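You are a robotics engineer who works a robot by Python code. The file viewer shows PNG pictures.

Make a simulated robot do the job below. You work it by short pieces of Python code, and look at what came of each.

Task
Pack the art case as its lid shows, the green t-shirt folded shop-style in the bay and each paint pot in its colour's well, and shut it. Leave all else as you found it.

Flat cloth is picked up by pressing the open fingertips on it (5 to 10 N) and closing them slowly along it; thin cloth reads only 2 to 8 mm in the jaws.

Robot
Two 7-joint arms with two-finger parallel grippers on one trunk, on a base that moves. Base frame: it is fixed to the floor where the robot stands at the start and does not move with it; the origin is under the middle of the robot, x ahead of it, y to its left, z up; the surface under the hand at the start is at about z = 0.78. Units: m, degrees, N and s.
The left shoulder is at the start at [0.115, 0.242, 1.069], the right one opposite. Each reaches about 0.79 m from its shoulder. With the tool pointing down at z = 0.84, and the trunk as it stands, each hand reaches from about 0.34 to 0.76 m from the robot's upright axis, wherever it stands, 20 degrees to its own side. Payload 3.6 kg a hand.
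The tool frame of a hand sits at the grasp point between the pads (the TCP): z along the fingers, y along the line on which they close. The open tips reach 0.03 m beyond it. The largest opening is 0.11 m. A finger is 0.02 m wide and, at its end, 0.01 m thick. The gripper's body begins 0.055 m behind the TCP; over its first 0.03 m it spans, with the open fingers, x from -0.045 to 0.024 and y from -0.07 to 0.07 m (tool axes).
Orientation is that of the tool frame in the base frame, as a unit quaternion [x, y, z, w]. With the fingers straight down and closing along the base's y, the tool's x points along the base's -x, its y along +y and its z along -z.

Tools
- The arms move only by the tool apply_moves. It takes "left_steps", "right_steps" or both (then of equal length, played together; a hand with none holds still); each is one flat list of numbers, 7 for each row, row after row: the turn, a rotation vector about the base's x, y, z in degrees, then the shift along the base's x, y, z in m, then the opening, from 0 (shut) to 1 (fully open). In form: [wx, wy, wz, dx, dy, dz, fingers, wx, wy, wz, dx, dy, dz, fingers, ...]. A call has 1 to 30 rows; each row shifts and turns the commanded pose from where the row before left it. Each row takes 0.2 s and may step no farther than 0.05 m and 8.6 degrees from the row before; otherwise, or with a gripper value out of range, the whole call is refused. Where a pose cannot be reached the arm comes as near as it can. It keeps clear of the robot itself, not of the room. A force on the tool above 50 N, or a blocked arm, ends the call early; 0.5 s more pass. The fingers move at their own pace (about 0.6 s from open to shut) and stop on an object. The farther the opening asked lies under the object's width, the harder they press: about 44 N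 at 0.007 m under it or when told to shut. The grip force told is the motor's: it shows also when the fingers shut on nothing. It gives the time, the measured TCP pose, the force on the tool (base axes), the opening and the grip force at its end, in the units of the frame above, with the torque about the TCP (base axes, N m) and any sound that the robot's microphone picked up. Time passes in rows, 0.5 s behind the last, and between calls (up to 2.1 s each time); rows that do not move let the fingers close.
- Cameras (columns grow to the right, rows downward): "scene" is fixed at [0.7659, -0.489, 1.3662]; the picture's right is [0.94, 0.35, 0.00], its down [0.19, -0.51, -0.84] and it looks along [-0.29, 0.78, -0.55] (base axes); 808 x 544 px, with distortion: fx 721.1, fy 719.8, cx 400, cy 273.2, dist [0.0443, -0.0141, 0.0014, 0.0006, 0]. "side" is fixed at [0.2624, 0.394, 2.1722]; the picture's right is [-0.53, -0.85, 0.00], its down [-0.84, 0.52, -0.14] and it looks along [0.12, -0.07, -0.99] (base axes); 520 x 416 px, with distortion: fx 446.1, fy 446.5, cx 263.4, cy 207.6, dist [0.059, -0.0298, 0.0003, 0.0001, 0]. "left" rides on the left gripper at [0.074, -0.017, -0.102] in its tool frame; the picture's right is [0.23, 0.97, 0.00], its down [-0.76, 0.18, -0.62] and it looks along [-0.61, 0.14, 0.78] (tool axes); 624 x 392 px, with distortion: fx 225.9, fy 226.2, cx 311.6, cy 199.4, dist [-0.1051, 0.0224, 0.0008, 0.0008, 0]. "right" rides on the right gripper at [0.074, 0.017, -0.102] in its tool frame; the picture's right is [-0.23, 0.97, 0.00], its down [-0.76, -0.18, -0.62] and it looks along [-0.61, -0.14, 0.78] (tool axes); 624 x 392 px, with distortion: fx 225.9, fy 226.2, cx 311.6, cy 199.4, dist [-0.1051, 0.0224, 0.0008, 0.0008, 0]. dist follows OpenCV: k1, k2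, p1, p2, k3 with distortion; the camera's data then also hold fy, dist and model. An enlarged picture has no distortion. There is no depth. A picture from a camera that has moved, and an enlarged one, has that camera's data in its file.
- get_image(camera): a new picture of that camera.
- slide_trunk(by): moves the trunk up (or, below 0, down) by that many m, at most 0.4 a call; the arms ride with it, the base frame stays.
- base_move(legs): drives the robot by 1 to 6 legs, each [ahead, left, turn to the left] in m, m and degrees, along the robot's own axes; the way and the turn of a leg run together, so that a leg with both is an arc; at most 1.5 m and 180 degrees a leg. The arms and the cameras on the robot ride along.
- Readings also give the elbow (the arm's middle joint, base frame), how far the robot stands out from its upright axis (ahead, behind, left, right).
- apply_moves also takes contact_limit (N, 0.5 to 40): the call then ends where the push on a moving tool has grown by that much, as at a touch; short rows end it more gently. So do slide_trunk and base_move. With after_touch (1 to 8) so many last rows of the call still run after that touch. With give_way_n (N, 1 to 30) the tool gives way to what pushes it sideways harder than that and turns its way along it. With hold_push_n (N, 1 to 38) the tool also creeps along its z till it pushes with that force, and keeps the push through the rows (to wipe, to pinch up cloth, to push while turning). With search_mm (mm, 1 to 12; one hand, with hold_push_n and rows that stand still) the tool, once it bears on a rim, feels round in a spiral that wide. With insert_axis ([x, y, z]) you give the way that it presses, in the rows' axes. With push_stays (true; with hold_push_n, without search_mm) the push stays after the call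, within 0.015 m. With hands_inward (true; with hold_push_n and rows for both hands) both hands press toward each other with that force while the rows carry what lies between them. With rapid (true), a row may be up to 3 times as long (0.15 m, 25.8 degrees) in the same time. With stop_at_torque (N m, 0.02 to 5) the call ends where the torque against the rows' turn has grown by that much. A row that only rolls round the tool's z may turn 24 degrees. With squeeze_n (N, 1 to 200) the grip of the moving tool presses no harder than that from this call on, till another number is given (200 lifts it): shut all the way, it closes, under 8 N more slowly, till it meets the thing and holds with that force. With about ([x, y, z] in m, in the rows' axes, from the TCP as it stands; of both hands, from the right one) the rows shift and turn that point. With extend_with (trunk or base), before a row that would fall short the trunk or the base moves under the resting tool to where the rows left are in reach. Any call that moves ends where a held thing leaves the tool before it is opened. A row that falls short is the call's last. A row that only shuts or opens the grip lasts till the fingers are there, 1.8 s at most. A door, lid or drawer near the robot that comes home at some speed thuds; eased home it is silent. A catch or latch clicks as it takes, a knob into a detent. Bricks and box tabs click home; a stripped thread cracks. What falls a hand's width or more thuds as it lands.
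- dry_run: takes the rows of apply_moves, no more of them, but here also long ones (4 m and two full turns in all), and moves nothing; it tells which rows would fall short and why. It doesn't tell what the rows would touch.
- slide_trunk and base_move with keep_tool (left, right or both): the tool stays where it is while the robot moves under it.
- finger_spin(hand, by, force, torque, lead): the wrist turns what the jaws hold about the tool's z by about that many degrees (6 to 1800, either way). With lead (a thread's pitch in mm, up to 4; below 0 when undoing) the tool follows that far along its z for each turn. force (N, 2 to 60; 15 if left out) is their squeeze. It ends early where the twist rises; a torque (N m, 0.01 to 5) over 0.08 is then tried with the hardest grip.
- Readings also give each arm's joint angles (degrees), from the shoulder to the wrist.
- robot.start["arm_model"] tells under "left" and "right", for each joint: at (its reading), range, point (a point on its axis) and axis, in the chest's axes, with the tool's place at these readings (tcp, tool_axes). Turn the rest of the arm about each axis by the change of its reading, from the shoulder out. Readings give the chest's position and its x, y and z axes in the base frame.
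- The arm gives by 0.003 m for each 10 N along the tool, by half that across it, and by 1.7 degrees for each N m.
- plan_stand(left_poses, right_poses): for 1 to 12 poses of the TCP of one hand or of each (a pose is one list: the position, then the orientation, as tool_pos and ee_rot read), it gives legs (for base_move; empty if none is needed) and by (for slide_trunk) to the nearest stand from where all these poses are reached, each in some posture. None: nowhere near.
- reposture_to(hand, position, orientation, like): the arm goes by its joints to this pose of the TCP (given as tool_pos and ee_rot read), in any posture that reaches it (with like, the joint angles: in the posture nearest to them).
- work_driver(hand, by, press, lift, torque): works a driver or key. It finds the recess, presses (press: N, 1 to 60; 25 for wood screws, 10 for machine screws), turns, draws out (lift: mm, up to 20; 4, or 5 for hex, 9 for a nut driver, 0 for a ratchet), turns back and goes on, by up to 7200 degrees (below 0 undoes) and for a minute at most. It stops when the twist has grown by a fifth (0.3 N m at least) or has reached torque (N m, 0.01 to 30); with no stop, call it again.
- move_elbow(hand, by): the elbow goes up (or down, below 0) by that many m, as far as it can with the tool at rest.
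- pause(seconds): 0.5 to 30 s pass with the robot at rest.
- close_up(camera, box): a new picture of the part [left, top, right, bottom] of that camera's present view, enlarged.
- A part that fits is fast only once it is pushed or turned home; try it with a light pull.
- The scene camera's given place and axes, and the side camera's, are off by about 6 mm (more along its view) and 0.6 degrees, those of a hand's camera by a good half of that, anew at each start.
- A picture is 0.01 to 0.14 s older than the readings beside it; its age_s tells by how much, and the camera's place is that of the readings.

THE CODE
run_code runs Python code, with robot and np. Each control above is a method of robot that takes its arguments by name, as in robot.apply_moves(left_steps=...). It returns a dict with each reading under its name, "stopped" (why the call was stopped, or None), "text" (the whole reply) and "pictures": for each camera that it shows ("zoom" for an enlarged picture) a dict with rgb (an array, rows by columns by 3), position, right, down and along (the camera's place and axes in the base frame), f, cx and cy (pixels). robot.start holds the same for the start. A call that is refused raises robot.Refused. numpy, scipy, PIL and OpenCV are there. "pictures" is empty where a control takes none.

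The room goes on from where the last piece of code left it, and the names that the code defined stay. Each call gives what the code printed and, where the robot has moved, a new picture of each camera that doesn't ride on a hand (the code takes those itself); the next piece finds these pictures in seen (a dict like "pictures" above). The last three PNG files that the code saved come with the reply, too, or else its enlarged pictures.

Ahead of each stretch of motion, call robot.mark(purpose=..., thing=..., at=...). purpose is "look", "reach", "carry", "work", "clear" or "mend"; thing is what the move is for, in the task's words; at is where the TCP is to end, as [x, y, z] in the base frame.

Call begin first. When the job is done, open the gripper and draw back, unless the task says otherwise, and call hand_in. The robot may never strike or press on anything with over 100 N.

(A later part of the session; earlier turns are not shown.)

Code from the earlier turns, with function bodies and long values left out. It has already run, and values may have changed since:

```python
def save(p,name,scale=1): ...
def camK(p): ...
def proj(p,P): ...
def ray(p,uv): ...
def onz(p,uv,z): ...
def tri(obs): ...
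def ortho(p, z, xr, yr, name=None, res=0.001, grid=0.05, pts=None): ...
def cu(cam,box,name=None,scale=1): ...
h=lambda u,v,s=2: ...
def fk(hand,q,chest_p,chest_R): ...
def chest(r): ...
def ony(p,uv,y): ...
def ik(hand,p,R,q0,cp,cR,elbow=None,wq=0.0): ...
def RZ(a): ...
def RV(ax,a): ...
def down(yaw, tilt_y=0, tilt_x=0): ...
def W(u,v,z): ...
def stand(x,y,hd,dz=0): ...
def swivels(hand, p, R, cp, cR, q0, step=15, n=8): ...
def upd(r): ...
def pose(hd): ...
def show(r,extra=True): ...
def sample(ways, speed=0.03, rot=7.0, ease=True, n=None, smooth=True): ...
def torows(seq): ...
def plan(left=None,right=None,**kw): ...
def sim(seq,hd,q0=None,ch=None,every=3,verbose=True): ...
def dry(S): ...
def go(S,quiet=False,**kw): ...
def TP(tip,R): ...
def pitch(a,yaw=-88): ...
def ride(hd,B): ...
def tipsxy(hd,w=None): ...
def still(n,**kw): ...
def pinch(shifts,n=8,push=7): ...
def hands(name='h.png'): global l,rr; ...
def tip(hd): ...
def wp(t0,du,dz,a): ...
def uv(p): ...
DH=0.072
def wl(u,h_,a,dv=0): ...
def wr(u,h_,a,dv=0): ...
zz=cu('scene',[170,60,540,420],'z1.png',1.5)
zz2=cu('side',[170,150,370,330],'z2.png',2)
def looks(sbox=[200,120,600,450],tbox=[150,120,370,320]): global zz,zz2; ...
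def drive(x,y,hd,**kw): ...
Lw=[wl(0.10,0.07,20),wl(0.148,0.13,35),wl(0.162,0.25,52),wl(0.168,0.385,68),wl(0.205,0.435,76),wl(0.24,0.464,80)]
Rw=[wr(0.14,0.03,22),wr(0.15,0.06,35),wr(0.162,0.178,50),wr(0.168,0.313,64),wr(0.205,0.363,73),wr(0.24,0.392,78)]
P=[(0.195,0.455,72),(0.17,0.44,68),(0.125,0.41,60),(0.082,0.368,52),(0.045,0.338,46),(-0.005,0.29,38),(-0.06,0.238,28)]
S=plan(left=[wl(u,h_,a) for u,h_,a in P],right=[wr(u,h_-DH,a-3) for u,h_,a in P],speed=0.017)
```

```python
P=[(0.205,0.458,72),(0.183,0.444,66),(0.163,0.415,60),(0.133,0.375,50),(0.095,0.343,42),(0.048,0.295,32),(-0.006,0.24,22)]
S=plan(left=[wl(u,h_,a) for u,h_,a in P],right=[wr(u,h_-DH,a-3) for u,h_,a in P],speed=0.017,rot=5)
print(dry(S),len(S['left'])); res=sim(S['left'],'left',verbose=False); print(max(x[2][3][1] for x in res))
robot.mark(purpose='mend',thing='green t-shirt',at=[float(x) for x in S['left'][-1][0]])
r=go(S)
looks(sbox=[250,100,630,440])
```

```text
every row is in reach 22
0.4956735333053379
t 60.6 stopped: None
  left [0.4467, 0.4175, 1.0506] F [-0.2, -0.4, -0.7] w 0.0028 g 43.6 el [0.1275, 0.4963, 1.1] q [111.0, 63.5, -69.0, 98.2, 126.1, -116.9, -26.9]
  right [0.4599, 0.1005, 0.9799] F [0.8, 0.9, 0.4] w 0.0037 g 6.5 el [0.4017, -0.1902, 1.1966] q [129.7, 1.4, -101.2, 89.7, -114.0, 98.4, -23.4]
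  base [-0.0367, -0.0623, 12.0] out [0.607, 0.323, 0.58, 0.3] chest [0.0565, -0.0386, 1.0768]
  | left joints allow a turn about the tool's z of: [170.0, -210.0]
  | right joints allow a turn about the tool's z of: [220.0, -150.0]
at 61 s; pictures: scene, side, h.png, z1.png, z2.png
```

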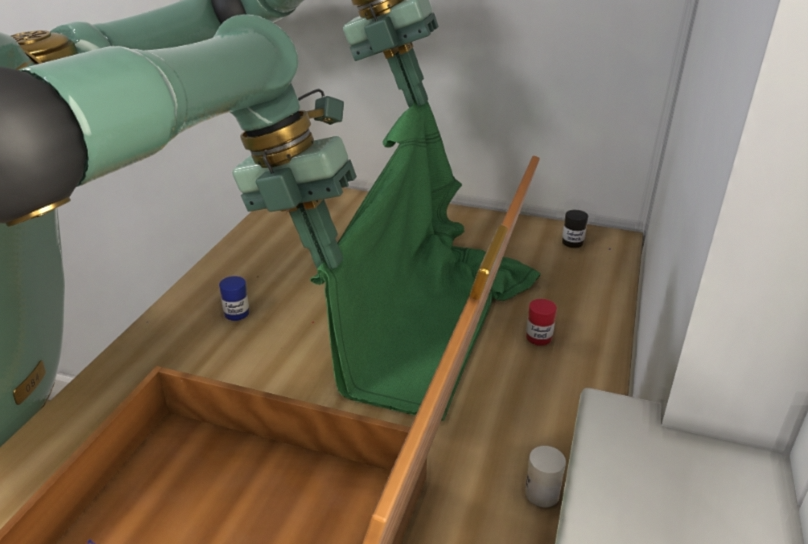

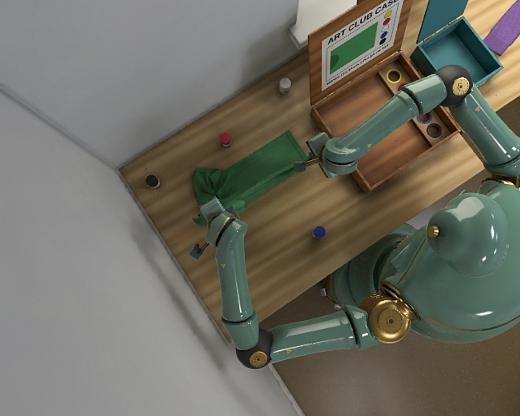

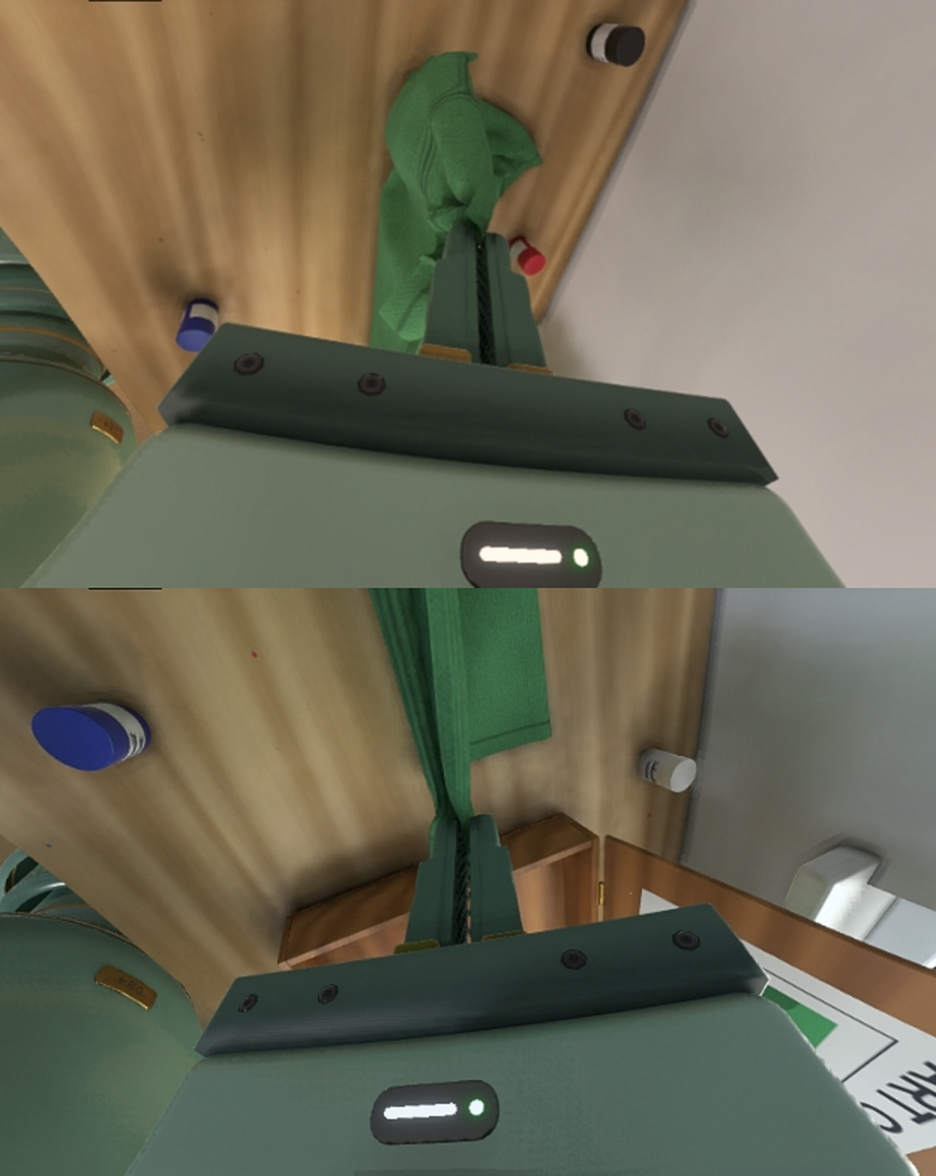

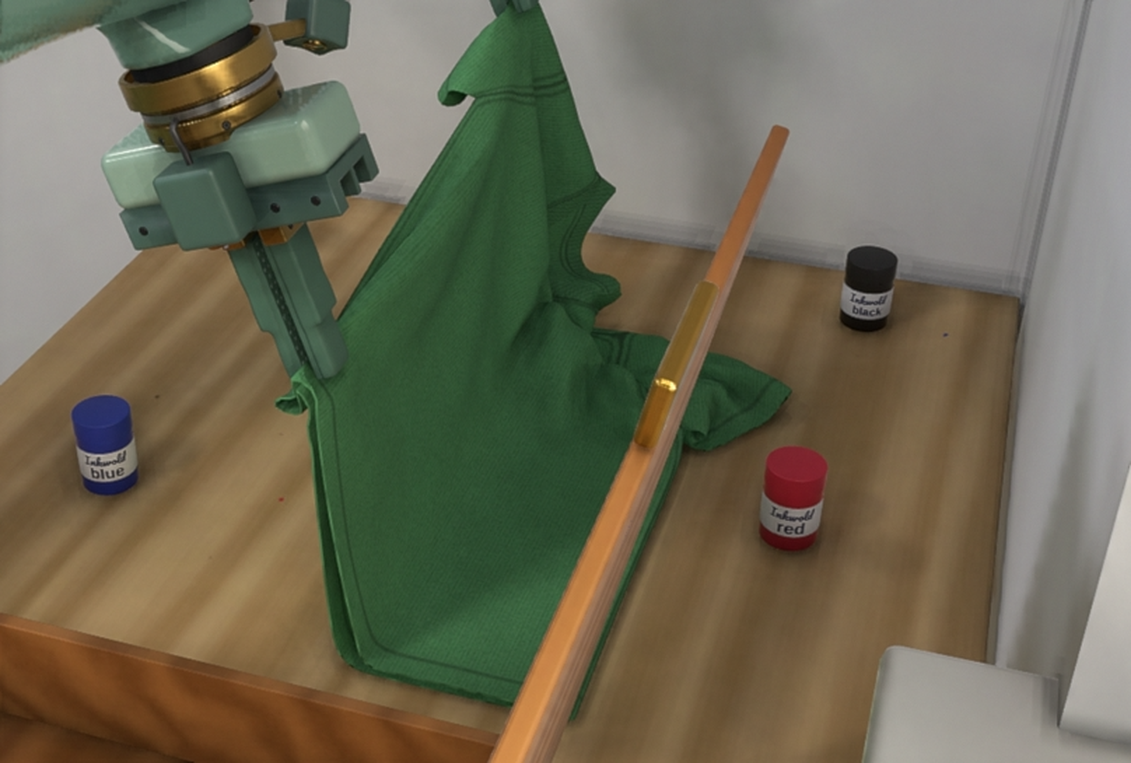

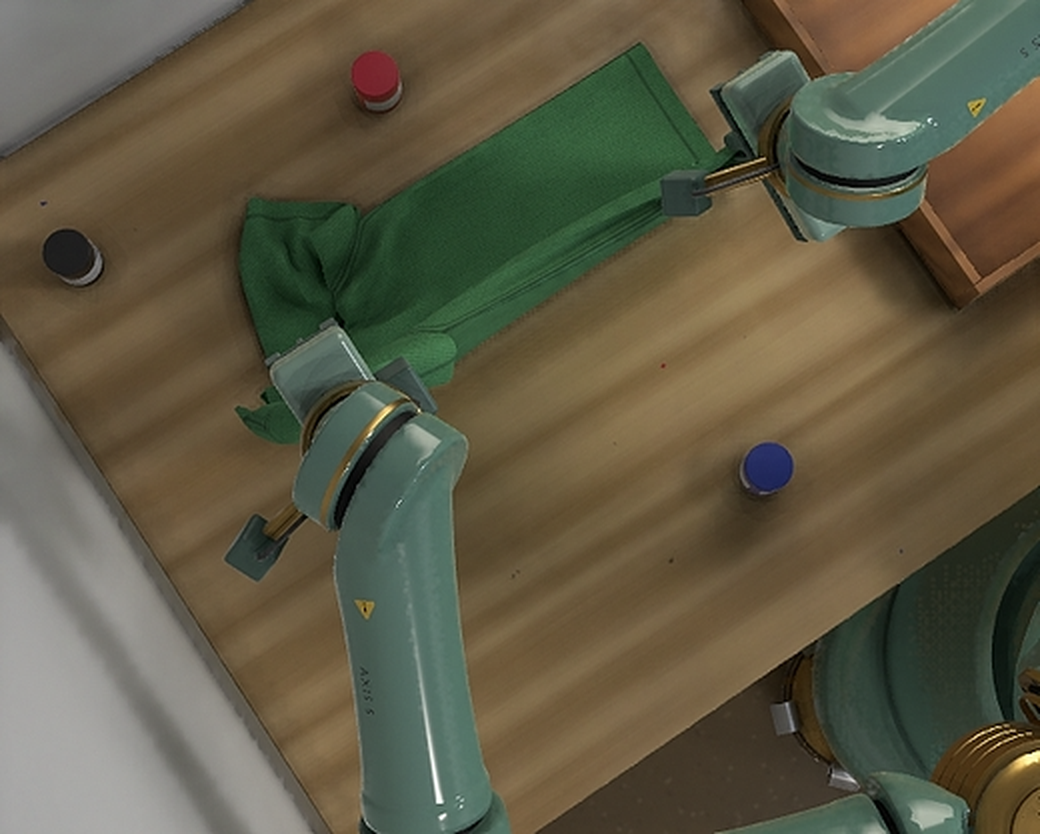

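```python
print('hem corner',uv(onz(zz2,[h(640,43)],0.782)[0]),'tip',uv(onz(zz2,[h(249,198)],0.784)[0]),'edge',uv(onz(zz2,[h(400,195)],0.784)[0]))
S=plan(left=[wl(-0.05,0.225,14,0.008),wl(-0.10,0.185,6,0.016),wl(-0.145,0.135,0,0.018)],
       right=[wr(-0.045,0.145,12),wr(-0.09,0.105,5),wr(-0.135,0.058,0)],speed=0.017,rot=5)
print(dry(S),len(S['left'])); _=sim(S['left'],'left',every=4); _=sim(S['right'],'right',every=4)
```

```text
hem corner [0.126 0.003] tip [0.19  0.319] edge [0.128 0.222]
every row is in reach 13
   l 0 [0.441 0.418 1.049] [ 112.   64.  -70.   98.  128. -118.  -26.] err 0.000 el [0.124 0.497 1.1  ] wr [0.372 0.416 1.226]
   l 4 [0.387 0.427 1.022] [ 114.   69.  -75.  103.  139. -127.  -21.] err 0.000 el [0.096 0.505 1.099] wr [0.352 0.425 1.209]
   l 8 [0.34  0.43  0.974] [ 110.   76.  -78.  110.  141. -128.  -20.] err 0.000 el [0.063 0.512 1.087] wr [0.33  0.43  1.164]
   l 11 [0.319 0.43  0.947] [ 107.   79.  -80.  113.  140. -126.  -21.] err 0.000 el [0.048 0.514 1.08 ] wr [0.319 0.43  1.137]
   r 0 [0.455 0.101 0.977] [ 129.    1. -101.   90. -114.   98.  -23.] err 0.000 el [ 0.402 -0.19   1.194] wr [0.397 0.098 1.158]
   r 4 [0.407 0.101 0.941] [ 124.    1.  -99.   94. -111.   98.  -18.] err 0.000 el [ 0.411 -0.185  1.168] wr [0.377 0.1   1.128]
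   r 8 [0.363 0.099 0.895] [ 117.    0.  -99.   99. -111.   96.  -12.] err 0.000 el [ 0.419 -0.179  1.133] wr [0.354 0.099 1.085]
   r 11 [0.341 0.099 0.87 ] [ 114.   -1. -100.  101. -112.   94.   -8.] err 0.000 el [ 0.421 -0.175  1.113] wr [0.341 0.099 1.06 ]
at 61 s; pictures: scene, side
```

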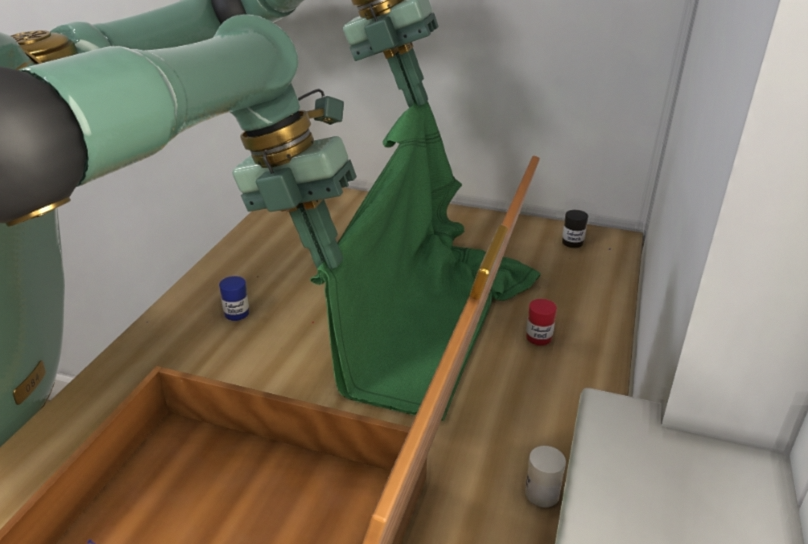

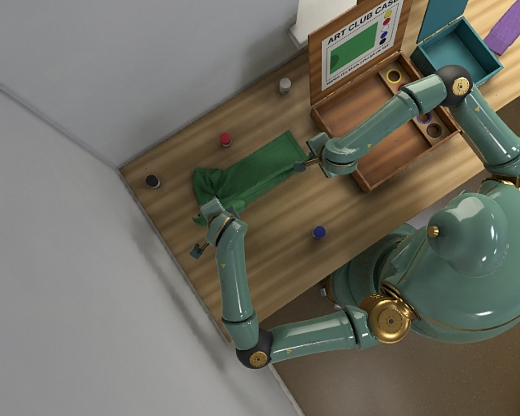

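```python
robot.mark(purpose='mend',thing='green t-shirt',at=[float(x) for x in S['left'][-1][0]])
r=go(S)
looks(sbox=[210,130,600,440])
```

```text
t 64.1 stopped: None
  left [0.3198, 0.429, 0.9456] F [0.0, -2.0, -0.2] w 0.0027 g 44.0 el [0.0498, 0.5157, 1.0791] q [105.9, 78.8, -79.2, 113.3, 139.1, -125.2, -21.4]
  right [0.3407, 0.0992, 0.8699] F [0.6, 1.6, 0.2] w 0.0037 g 6.5 el [0.4218, -0.1771, 1.1139] q [113.2, -0.8, -99.9, 100.8, -112.2, 94.2, -7.7]
  base [-0.0367, -0.0623, 12.0] out [0.51, 0.323, 0.609, 0.296] chest [0.0564, -0.0386, 1.0794]
  | left joints allow a turn about the tool's z of: [180.0, -200.0]
  | right joints allow a turn about the tool's z of: [210.0, -160.0]
at 64 s; pictures: scene, side, h.png, z1.png, z2.png
```

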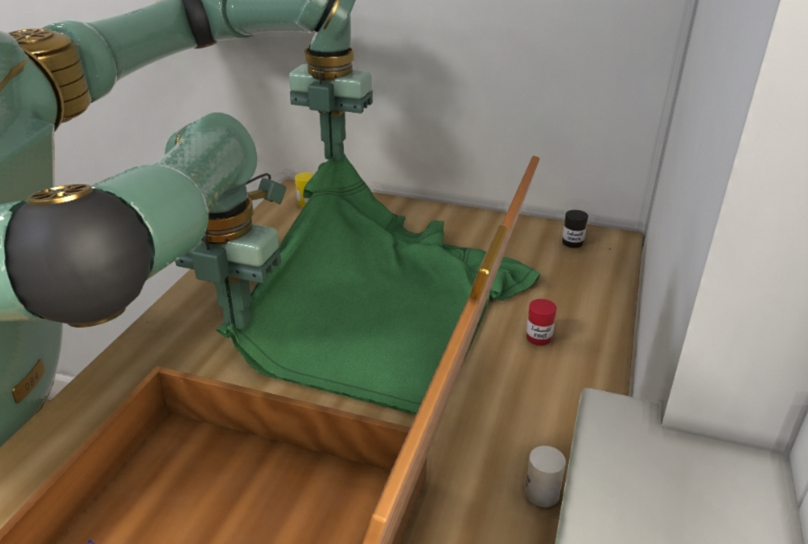

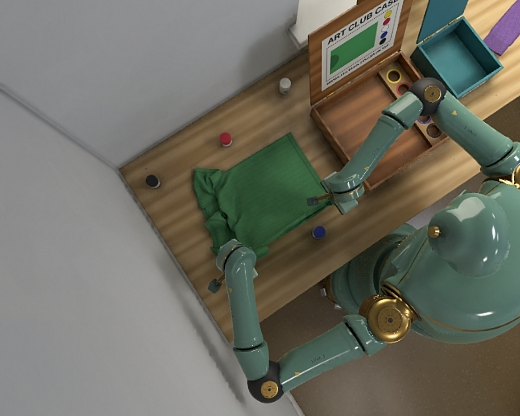

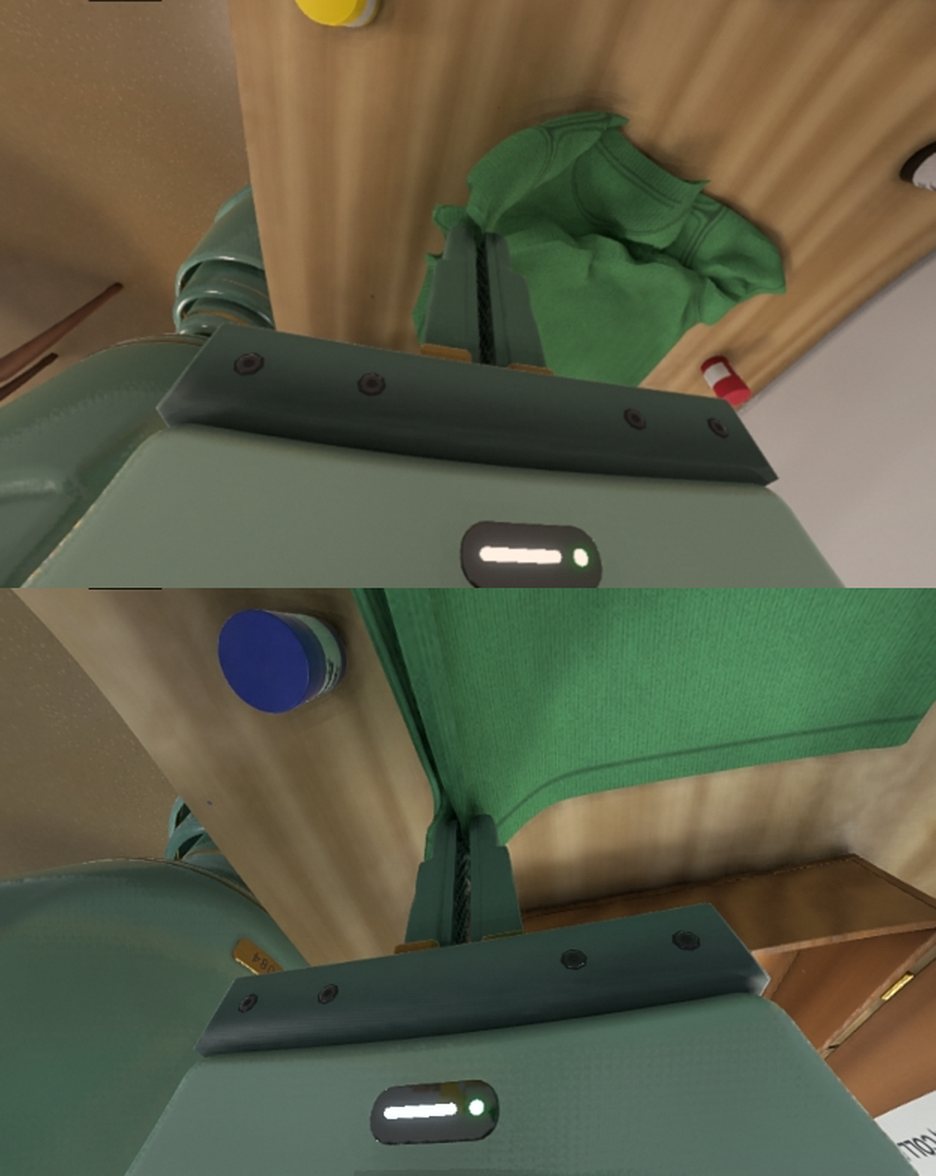

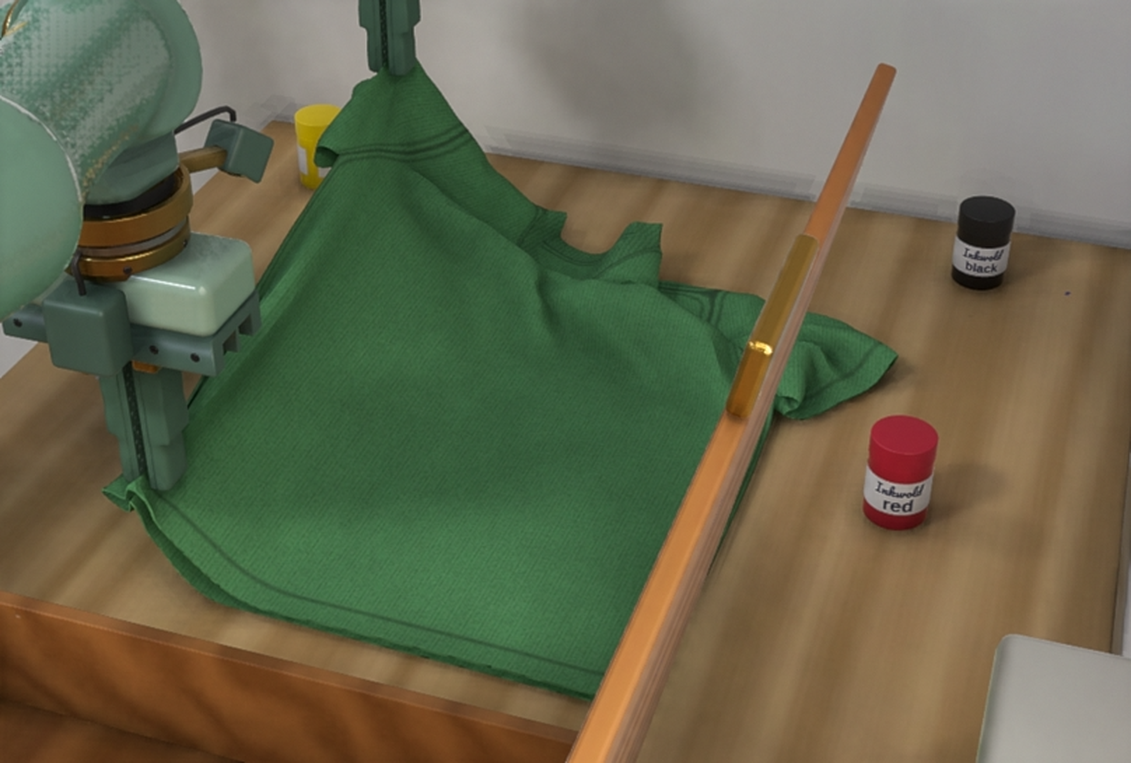

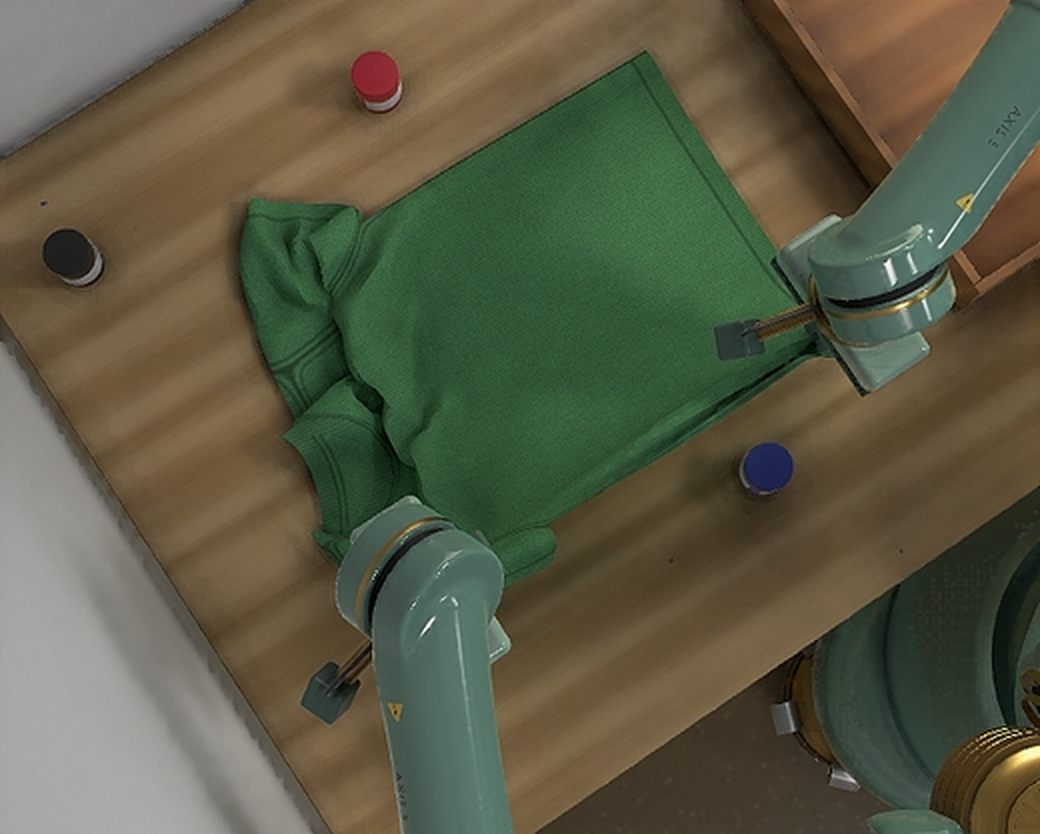

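```python
print('hem corner',uv(onz(zz2,[h(645,52)],0.782)[0]),'edge',uv(onz(zz2,[h(400,198)],0.784)[0]))
S=plan(left=[wl(-0.135,0.10,-6,0.014),wl(-0.09,0.06,-16,0.006),wl(-0.05,0.016,-25,0.002)],
       right=[wr(-0.141,0.04,-6),wr(-0.133,0.028,-18),wr(-0.119,0.018,-30)],speed=0.015)
print(dry(S),len(S['left'])); res=sim(S['left'],'left',verbose=False); print(max(x[2][3][1] for x in res)); _=sim(S['right'],'right',every=6)
robot.mark(purpose='work',thing='green t-shirt',at=[float(x) for x in S['left'][-1][0]])
r=go(S)
looks(sbox=[210,130,600,440])
```

```text
hem corner [0.118 0.003] edge [0.126 0.223]
every row is in reach 15
0.5136493673007982
   r 0 [0.34  0.099 0.867] [ 113.   -1. -100.  100. -112.   94.   -8.] err 0.000 el [ 0.421 -0.174  1.11 ] wr [0.342 0.099 1.057]
   r 6 [0.347 0.099 0.842] [ 105.    1.  -99.   91. -103.   94.  -21.] err 0.000 el [ 0.426 -0.184  1.072] wr [0.395 0.1   1.026]
   r 12 [0.37  0.1   0.827] [100.   0. -99.  76. -94. 100. -39.] err 0.000 el [ 0.423 -0.179  1.044] wr [0.463 0.103 0.993]
   r 13 [0.372 0.1   0.826] [100.   0. -99.  74. -94. 101. -41.] err 0.000 el [ 0.423 -0.178  1.042] wr [0.467 0.103 0.991]
t 67.6 stopped: None
  left [0.4262, 0.4176, 0.8259] F [0.2, -0.4, 1.1] w 0.0027 g 44.0 el [0.2209, 0.444, 1.0394] q [96.6, 43.8, -89.7, 66.4, 142.5, -135.8, -26.0]
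  right [0.3719, 0.0984, 0.8266] F [-0.6, 0.4, -0.4] w 0.0034 g 5.8 el [0.4247, -0.1801, 1.0437] q [100.4, 0.3, -99.4, 74.8, -93.2, 100.3, -40.6]
  base [-0.0367, -0.0623, 12.0] out [0.687, 0.323, 0.498, 0.297] chest [0.0563, -0.0388, 1.0795]
  | left joints allow a turn about the tool's z of: [160.0, -220.0]
  | right joints allow a turn about the tool's z of: [210.0, -130.0]
at 68 s; pictures: scene, side, h.png, z1.png, z2.png
```

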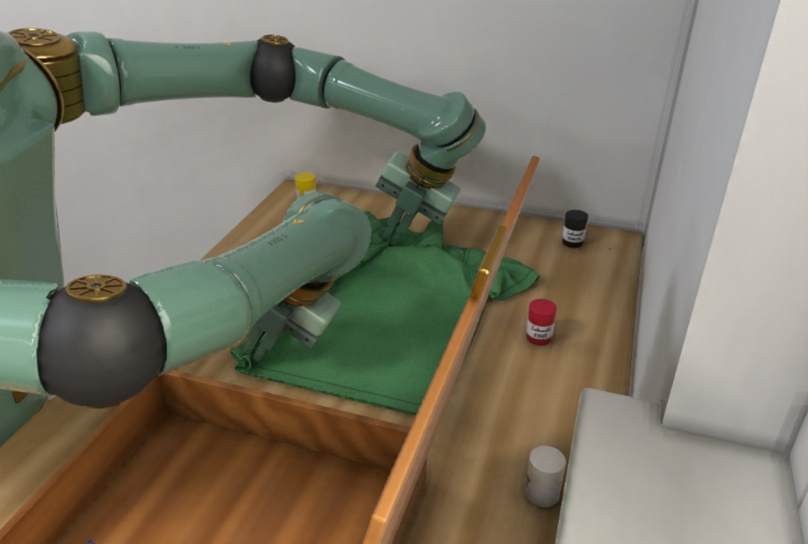

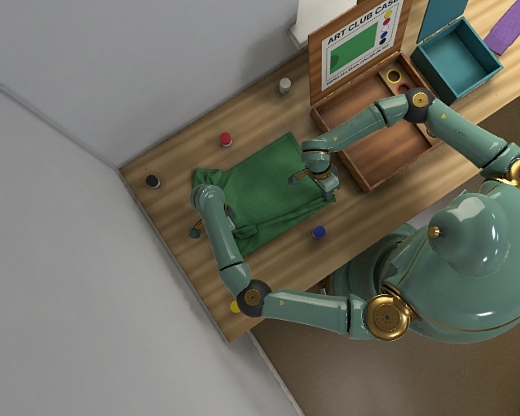

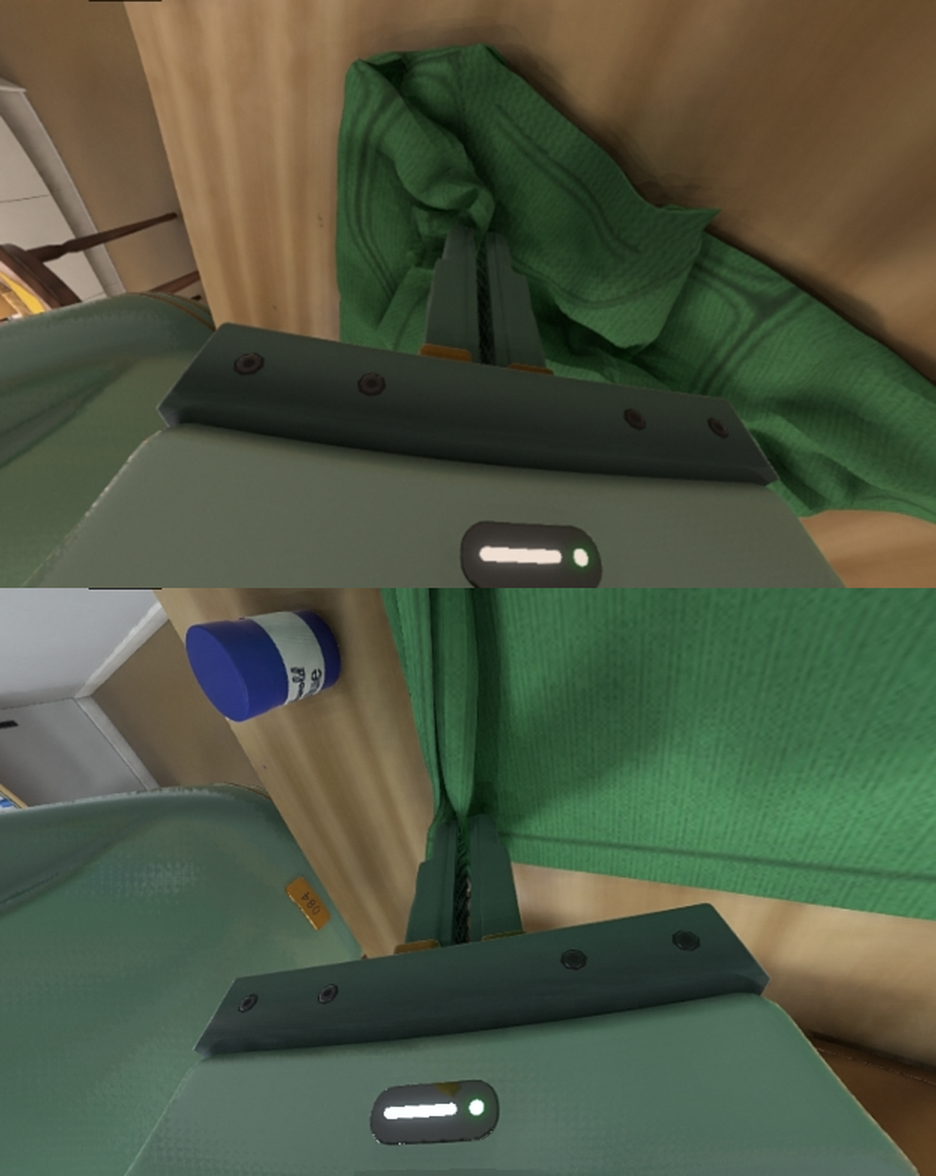

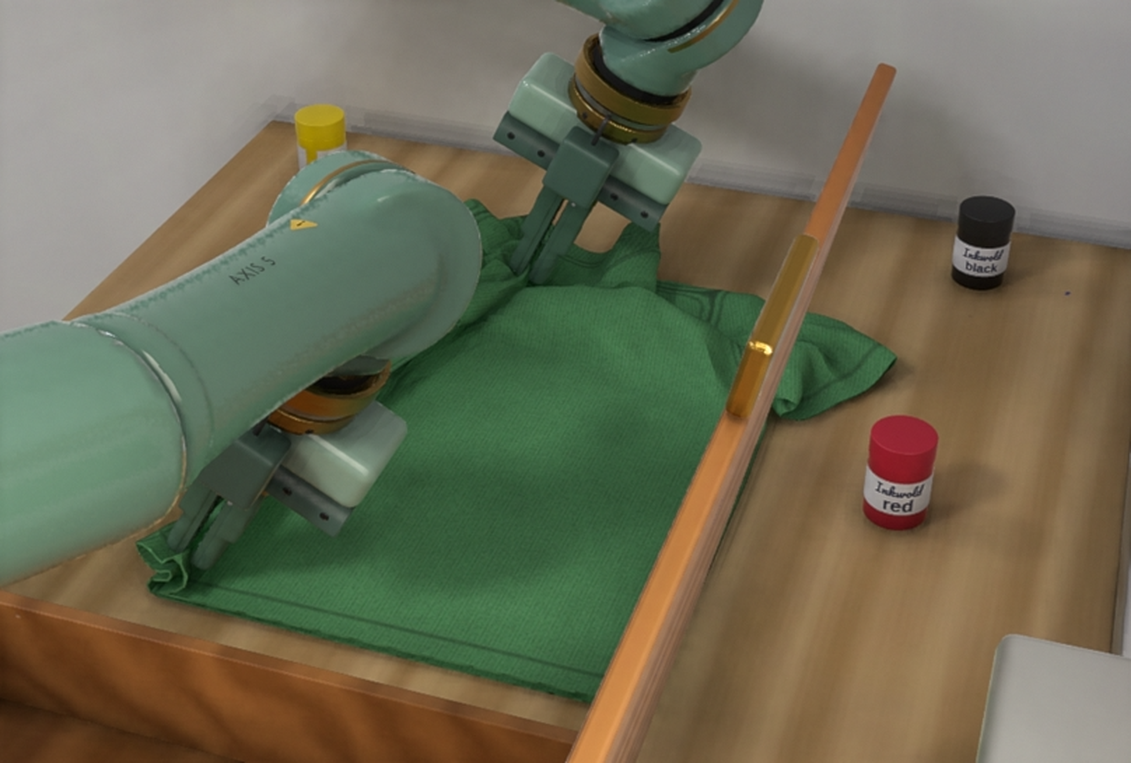

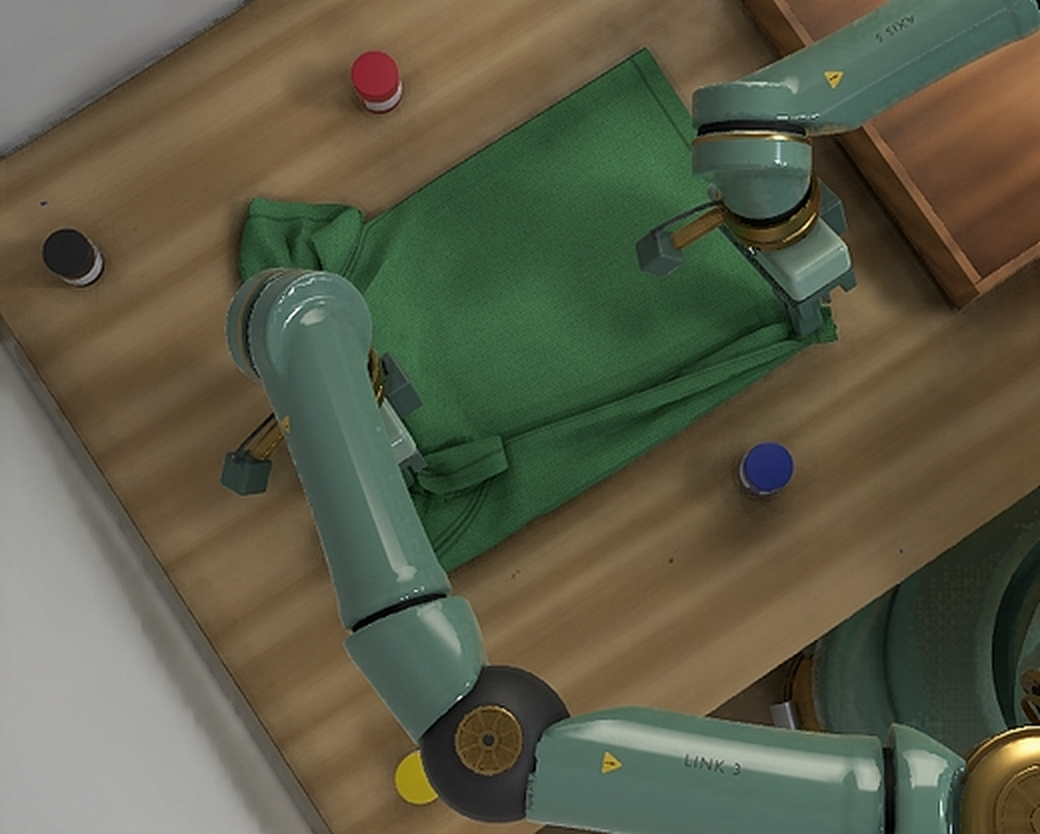

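```python
def g(w,gr): return (w[0],w[1],gr)
S=plan(left=[g(wl(-0.042,0.022,-22,0.002),0.3),g(wl(-0.015,0.026,-10,0.002),0.32),g(wl(0.015,0.04,0,0.002),0.35),g(wl(0.03,0.10,8,0.02),0.38)],
       right=[g(wr(-0.111,0.022,-26),0.3),g(wr(-0.08,0.018,-8),0.32),g(wr(-0.04,0.02,0),0.35),g(wr(0.02,0.09,0),0.38)],speed=0.016)
print(dry(S),len(S['left']))
robot.mark(purpose='clear',thing='green t-shirt',at=[float(x) for x in S['left'][-1][0]])
r=go(S)
looks(sbox=[210,130,600,440])
```

```text
every row is in reach 15
t 70.9 stopped: None
  left [0.4913, 0.4373, 0.9119] F [0.0, -0.2, 0.3] w 0.0418 g 0.0 el [0.1843, 0.4745, 1.0531] q [98.6, 52.8, -73.9, 78.8, 118.9, -112.8, -38.2]
  right [0.4963, 0.1057, 0.9021] F [-0.6, 0.1, 0.5] w 0.0418 g 0.0 el [0.4173, -0.1742, 1.1234] q [116.2, -1.3, -102.7, 68.7, -104.8, 98.6, -42.2]
  base [-0.0367, -0.0623, 12.0] out [0.672, 0.323, 0.542, 0.298] chest [0.0586, -0.0387, 1.0759]
  | left joints allow a turn about the tool's z of: [140.0, -220.0]
  | right joints allow a turn about the tool's z of: [230.0, -130.0]
at 71 s; pictures: scene, side, h.png, z1.png, z2.png
```

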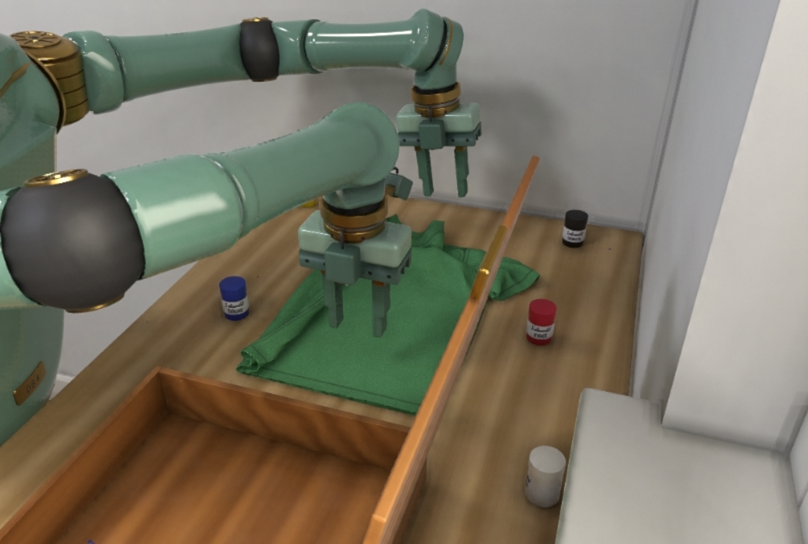

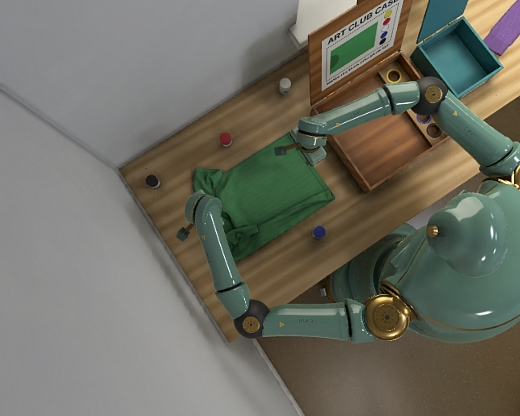

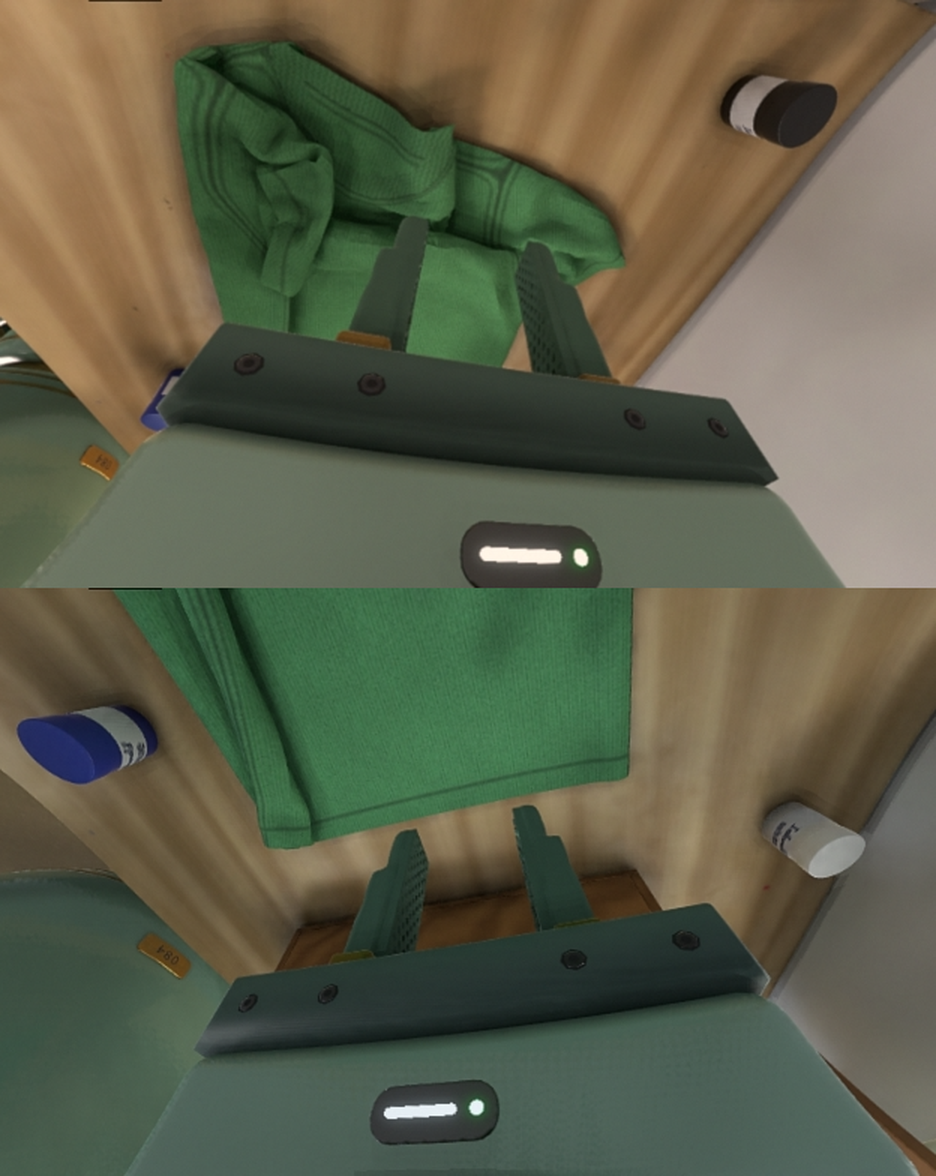

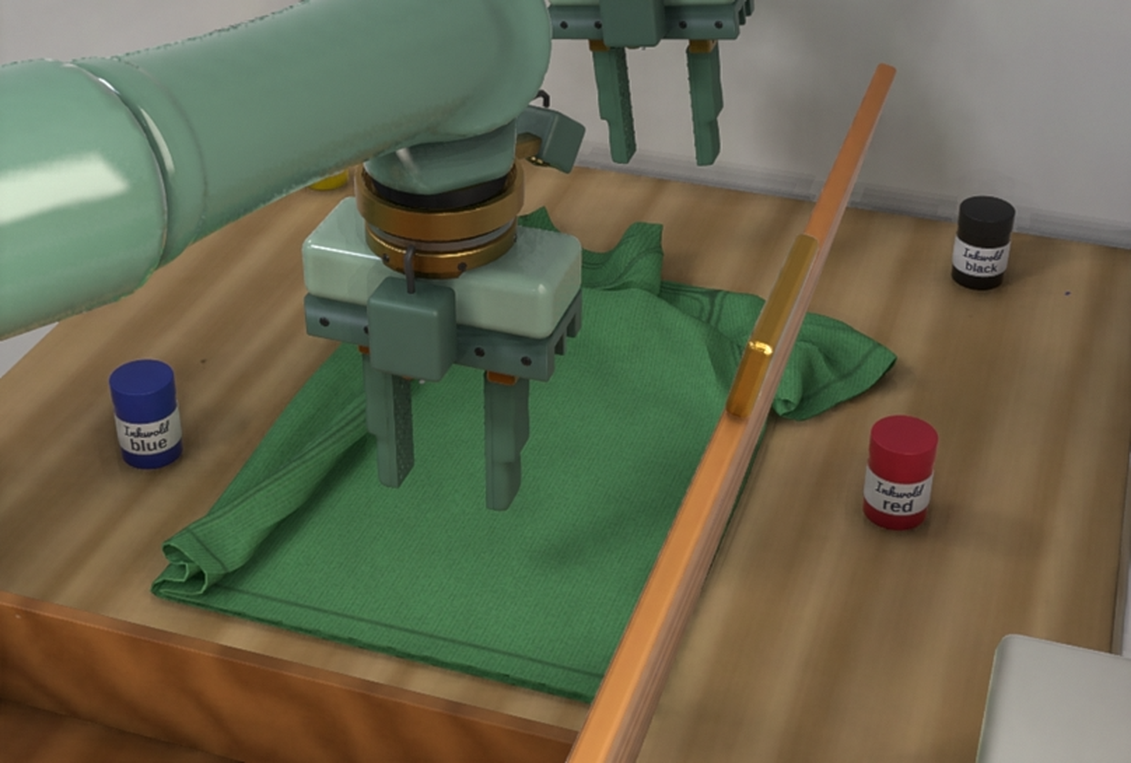

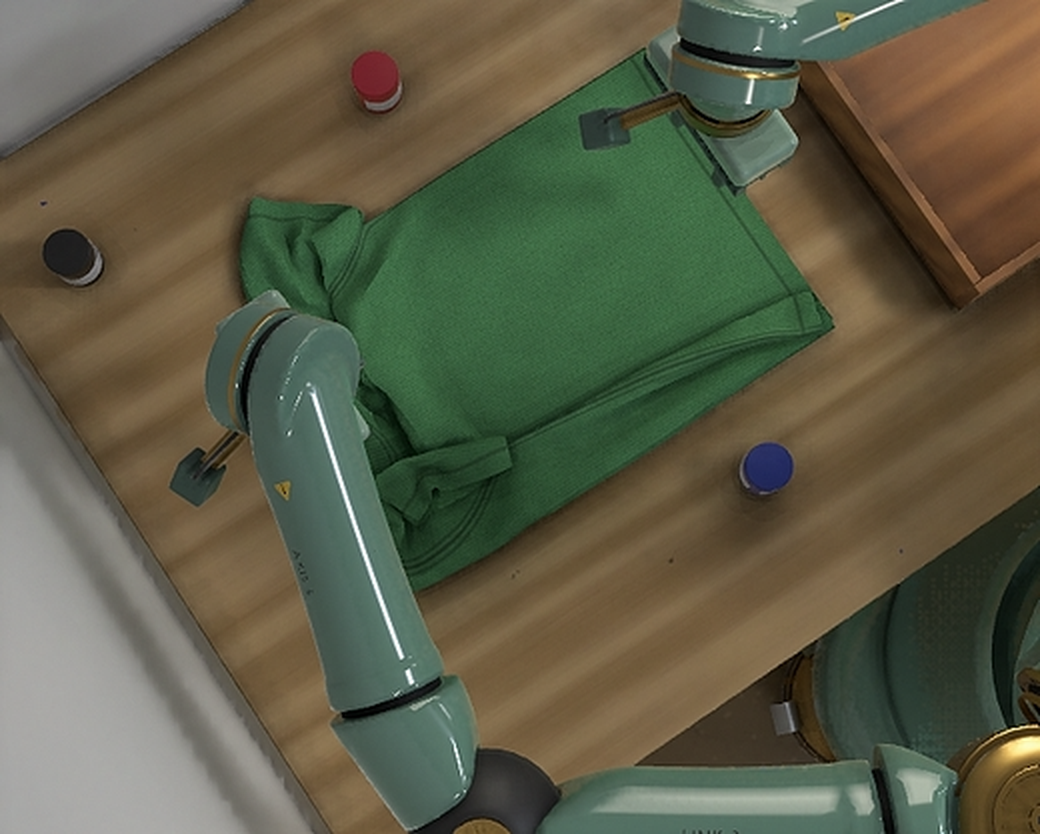

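```python
a=cu('left',[105,15,425,220],'z1.png',2)
ortho(a,0.79,(0.29,0.69),(0.28,0.56),'o1.png',res=0.0004,grid=0.05)
b=cu('scene',[225,310,325,390],'z2.png',1.0)
```

```text
at 71 s; pictures: z1.png, o1.png, z2.png
```

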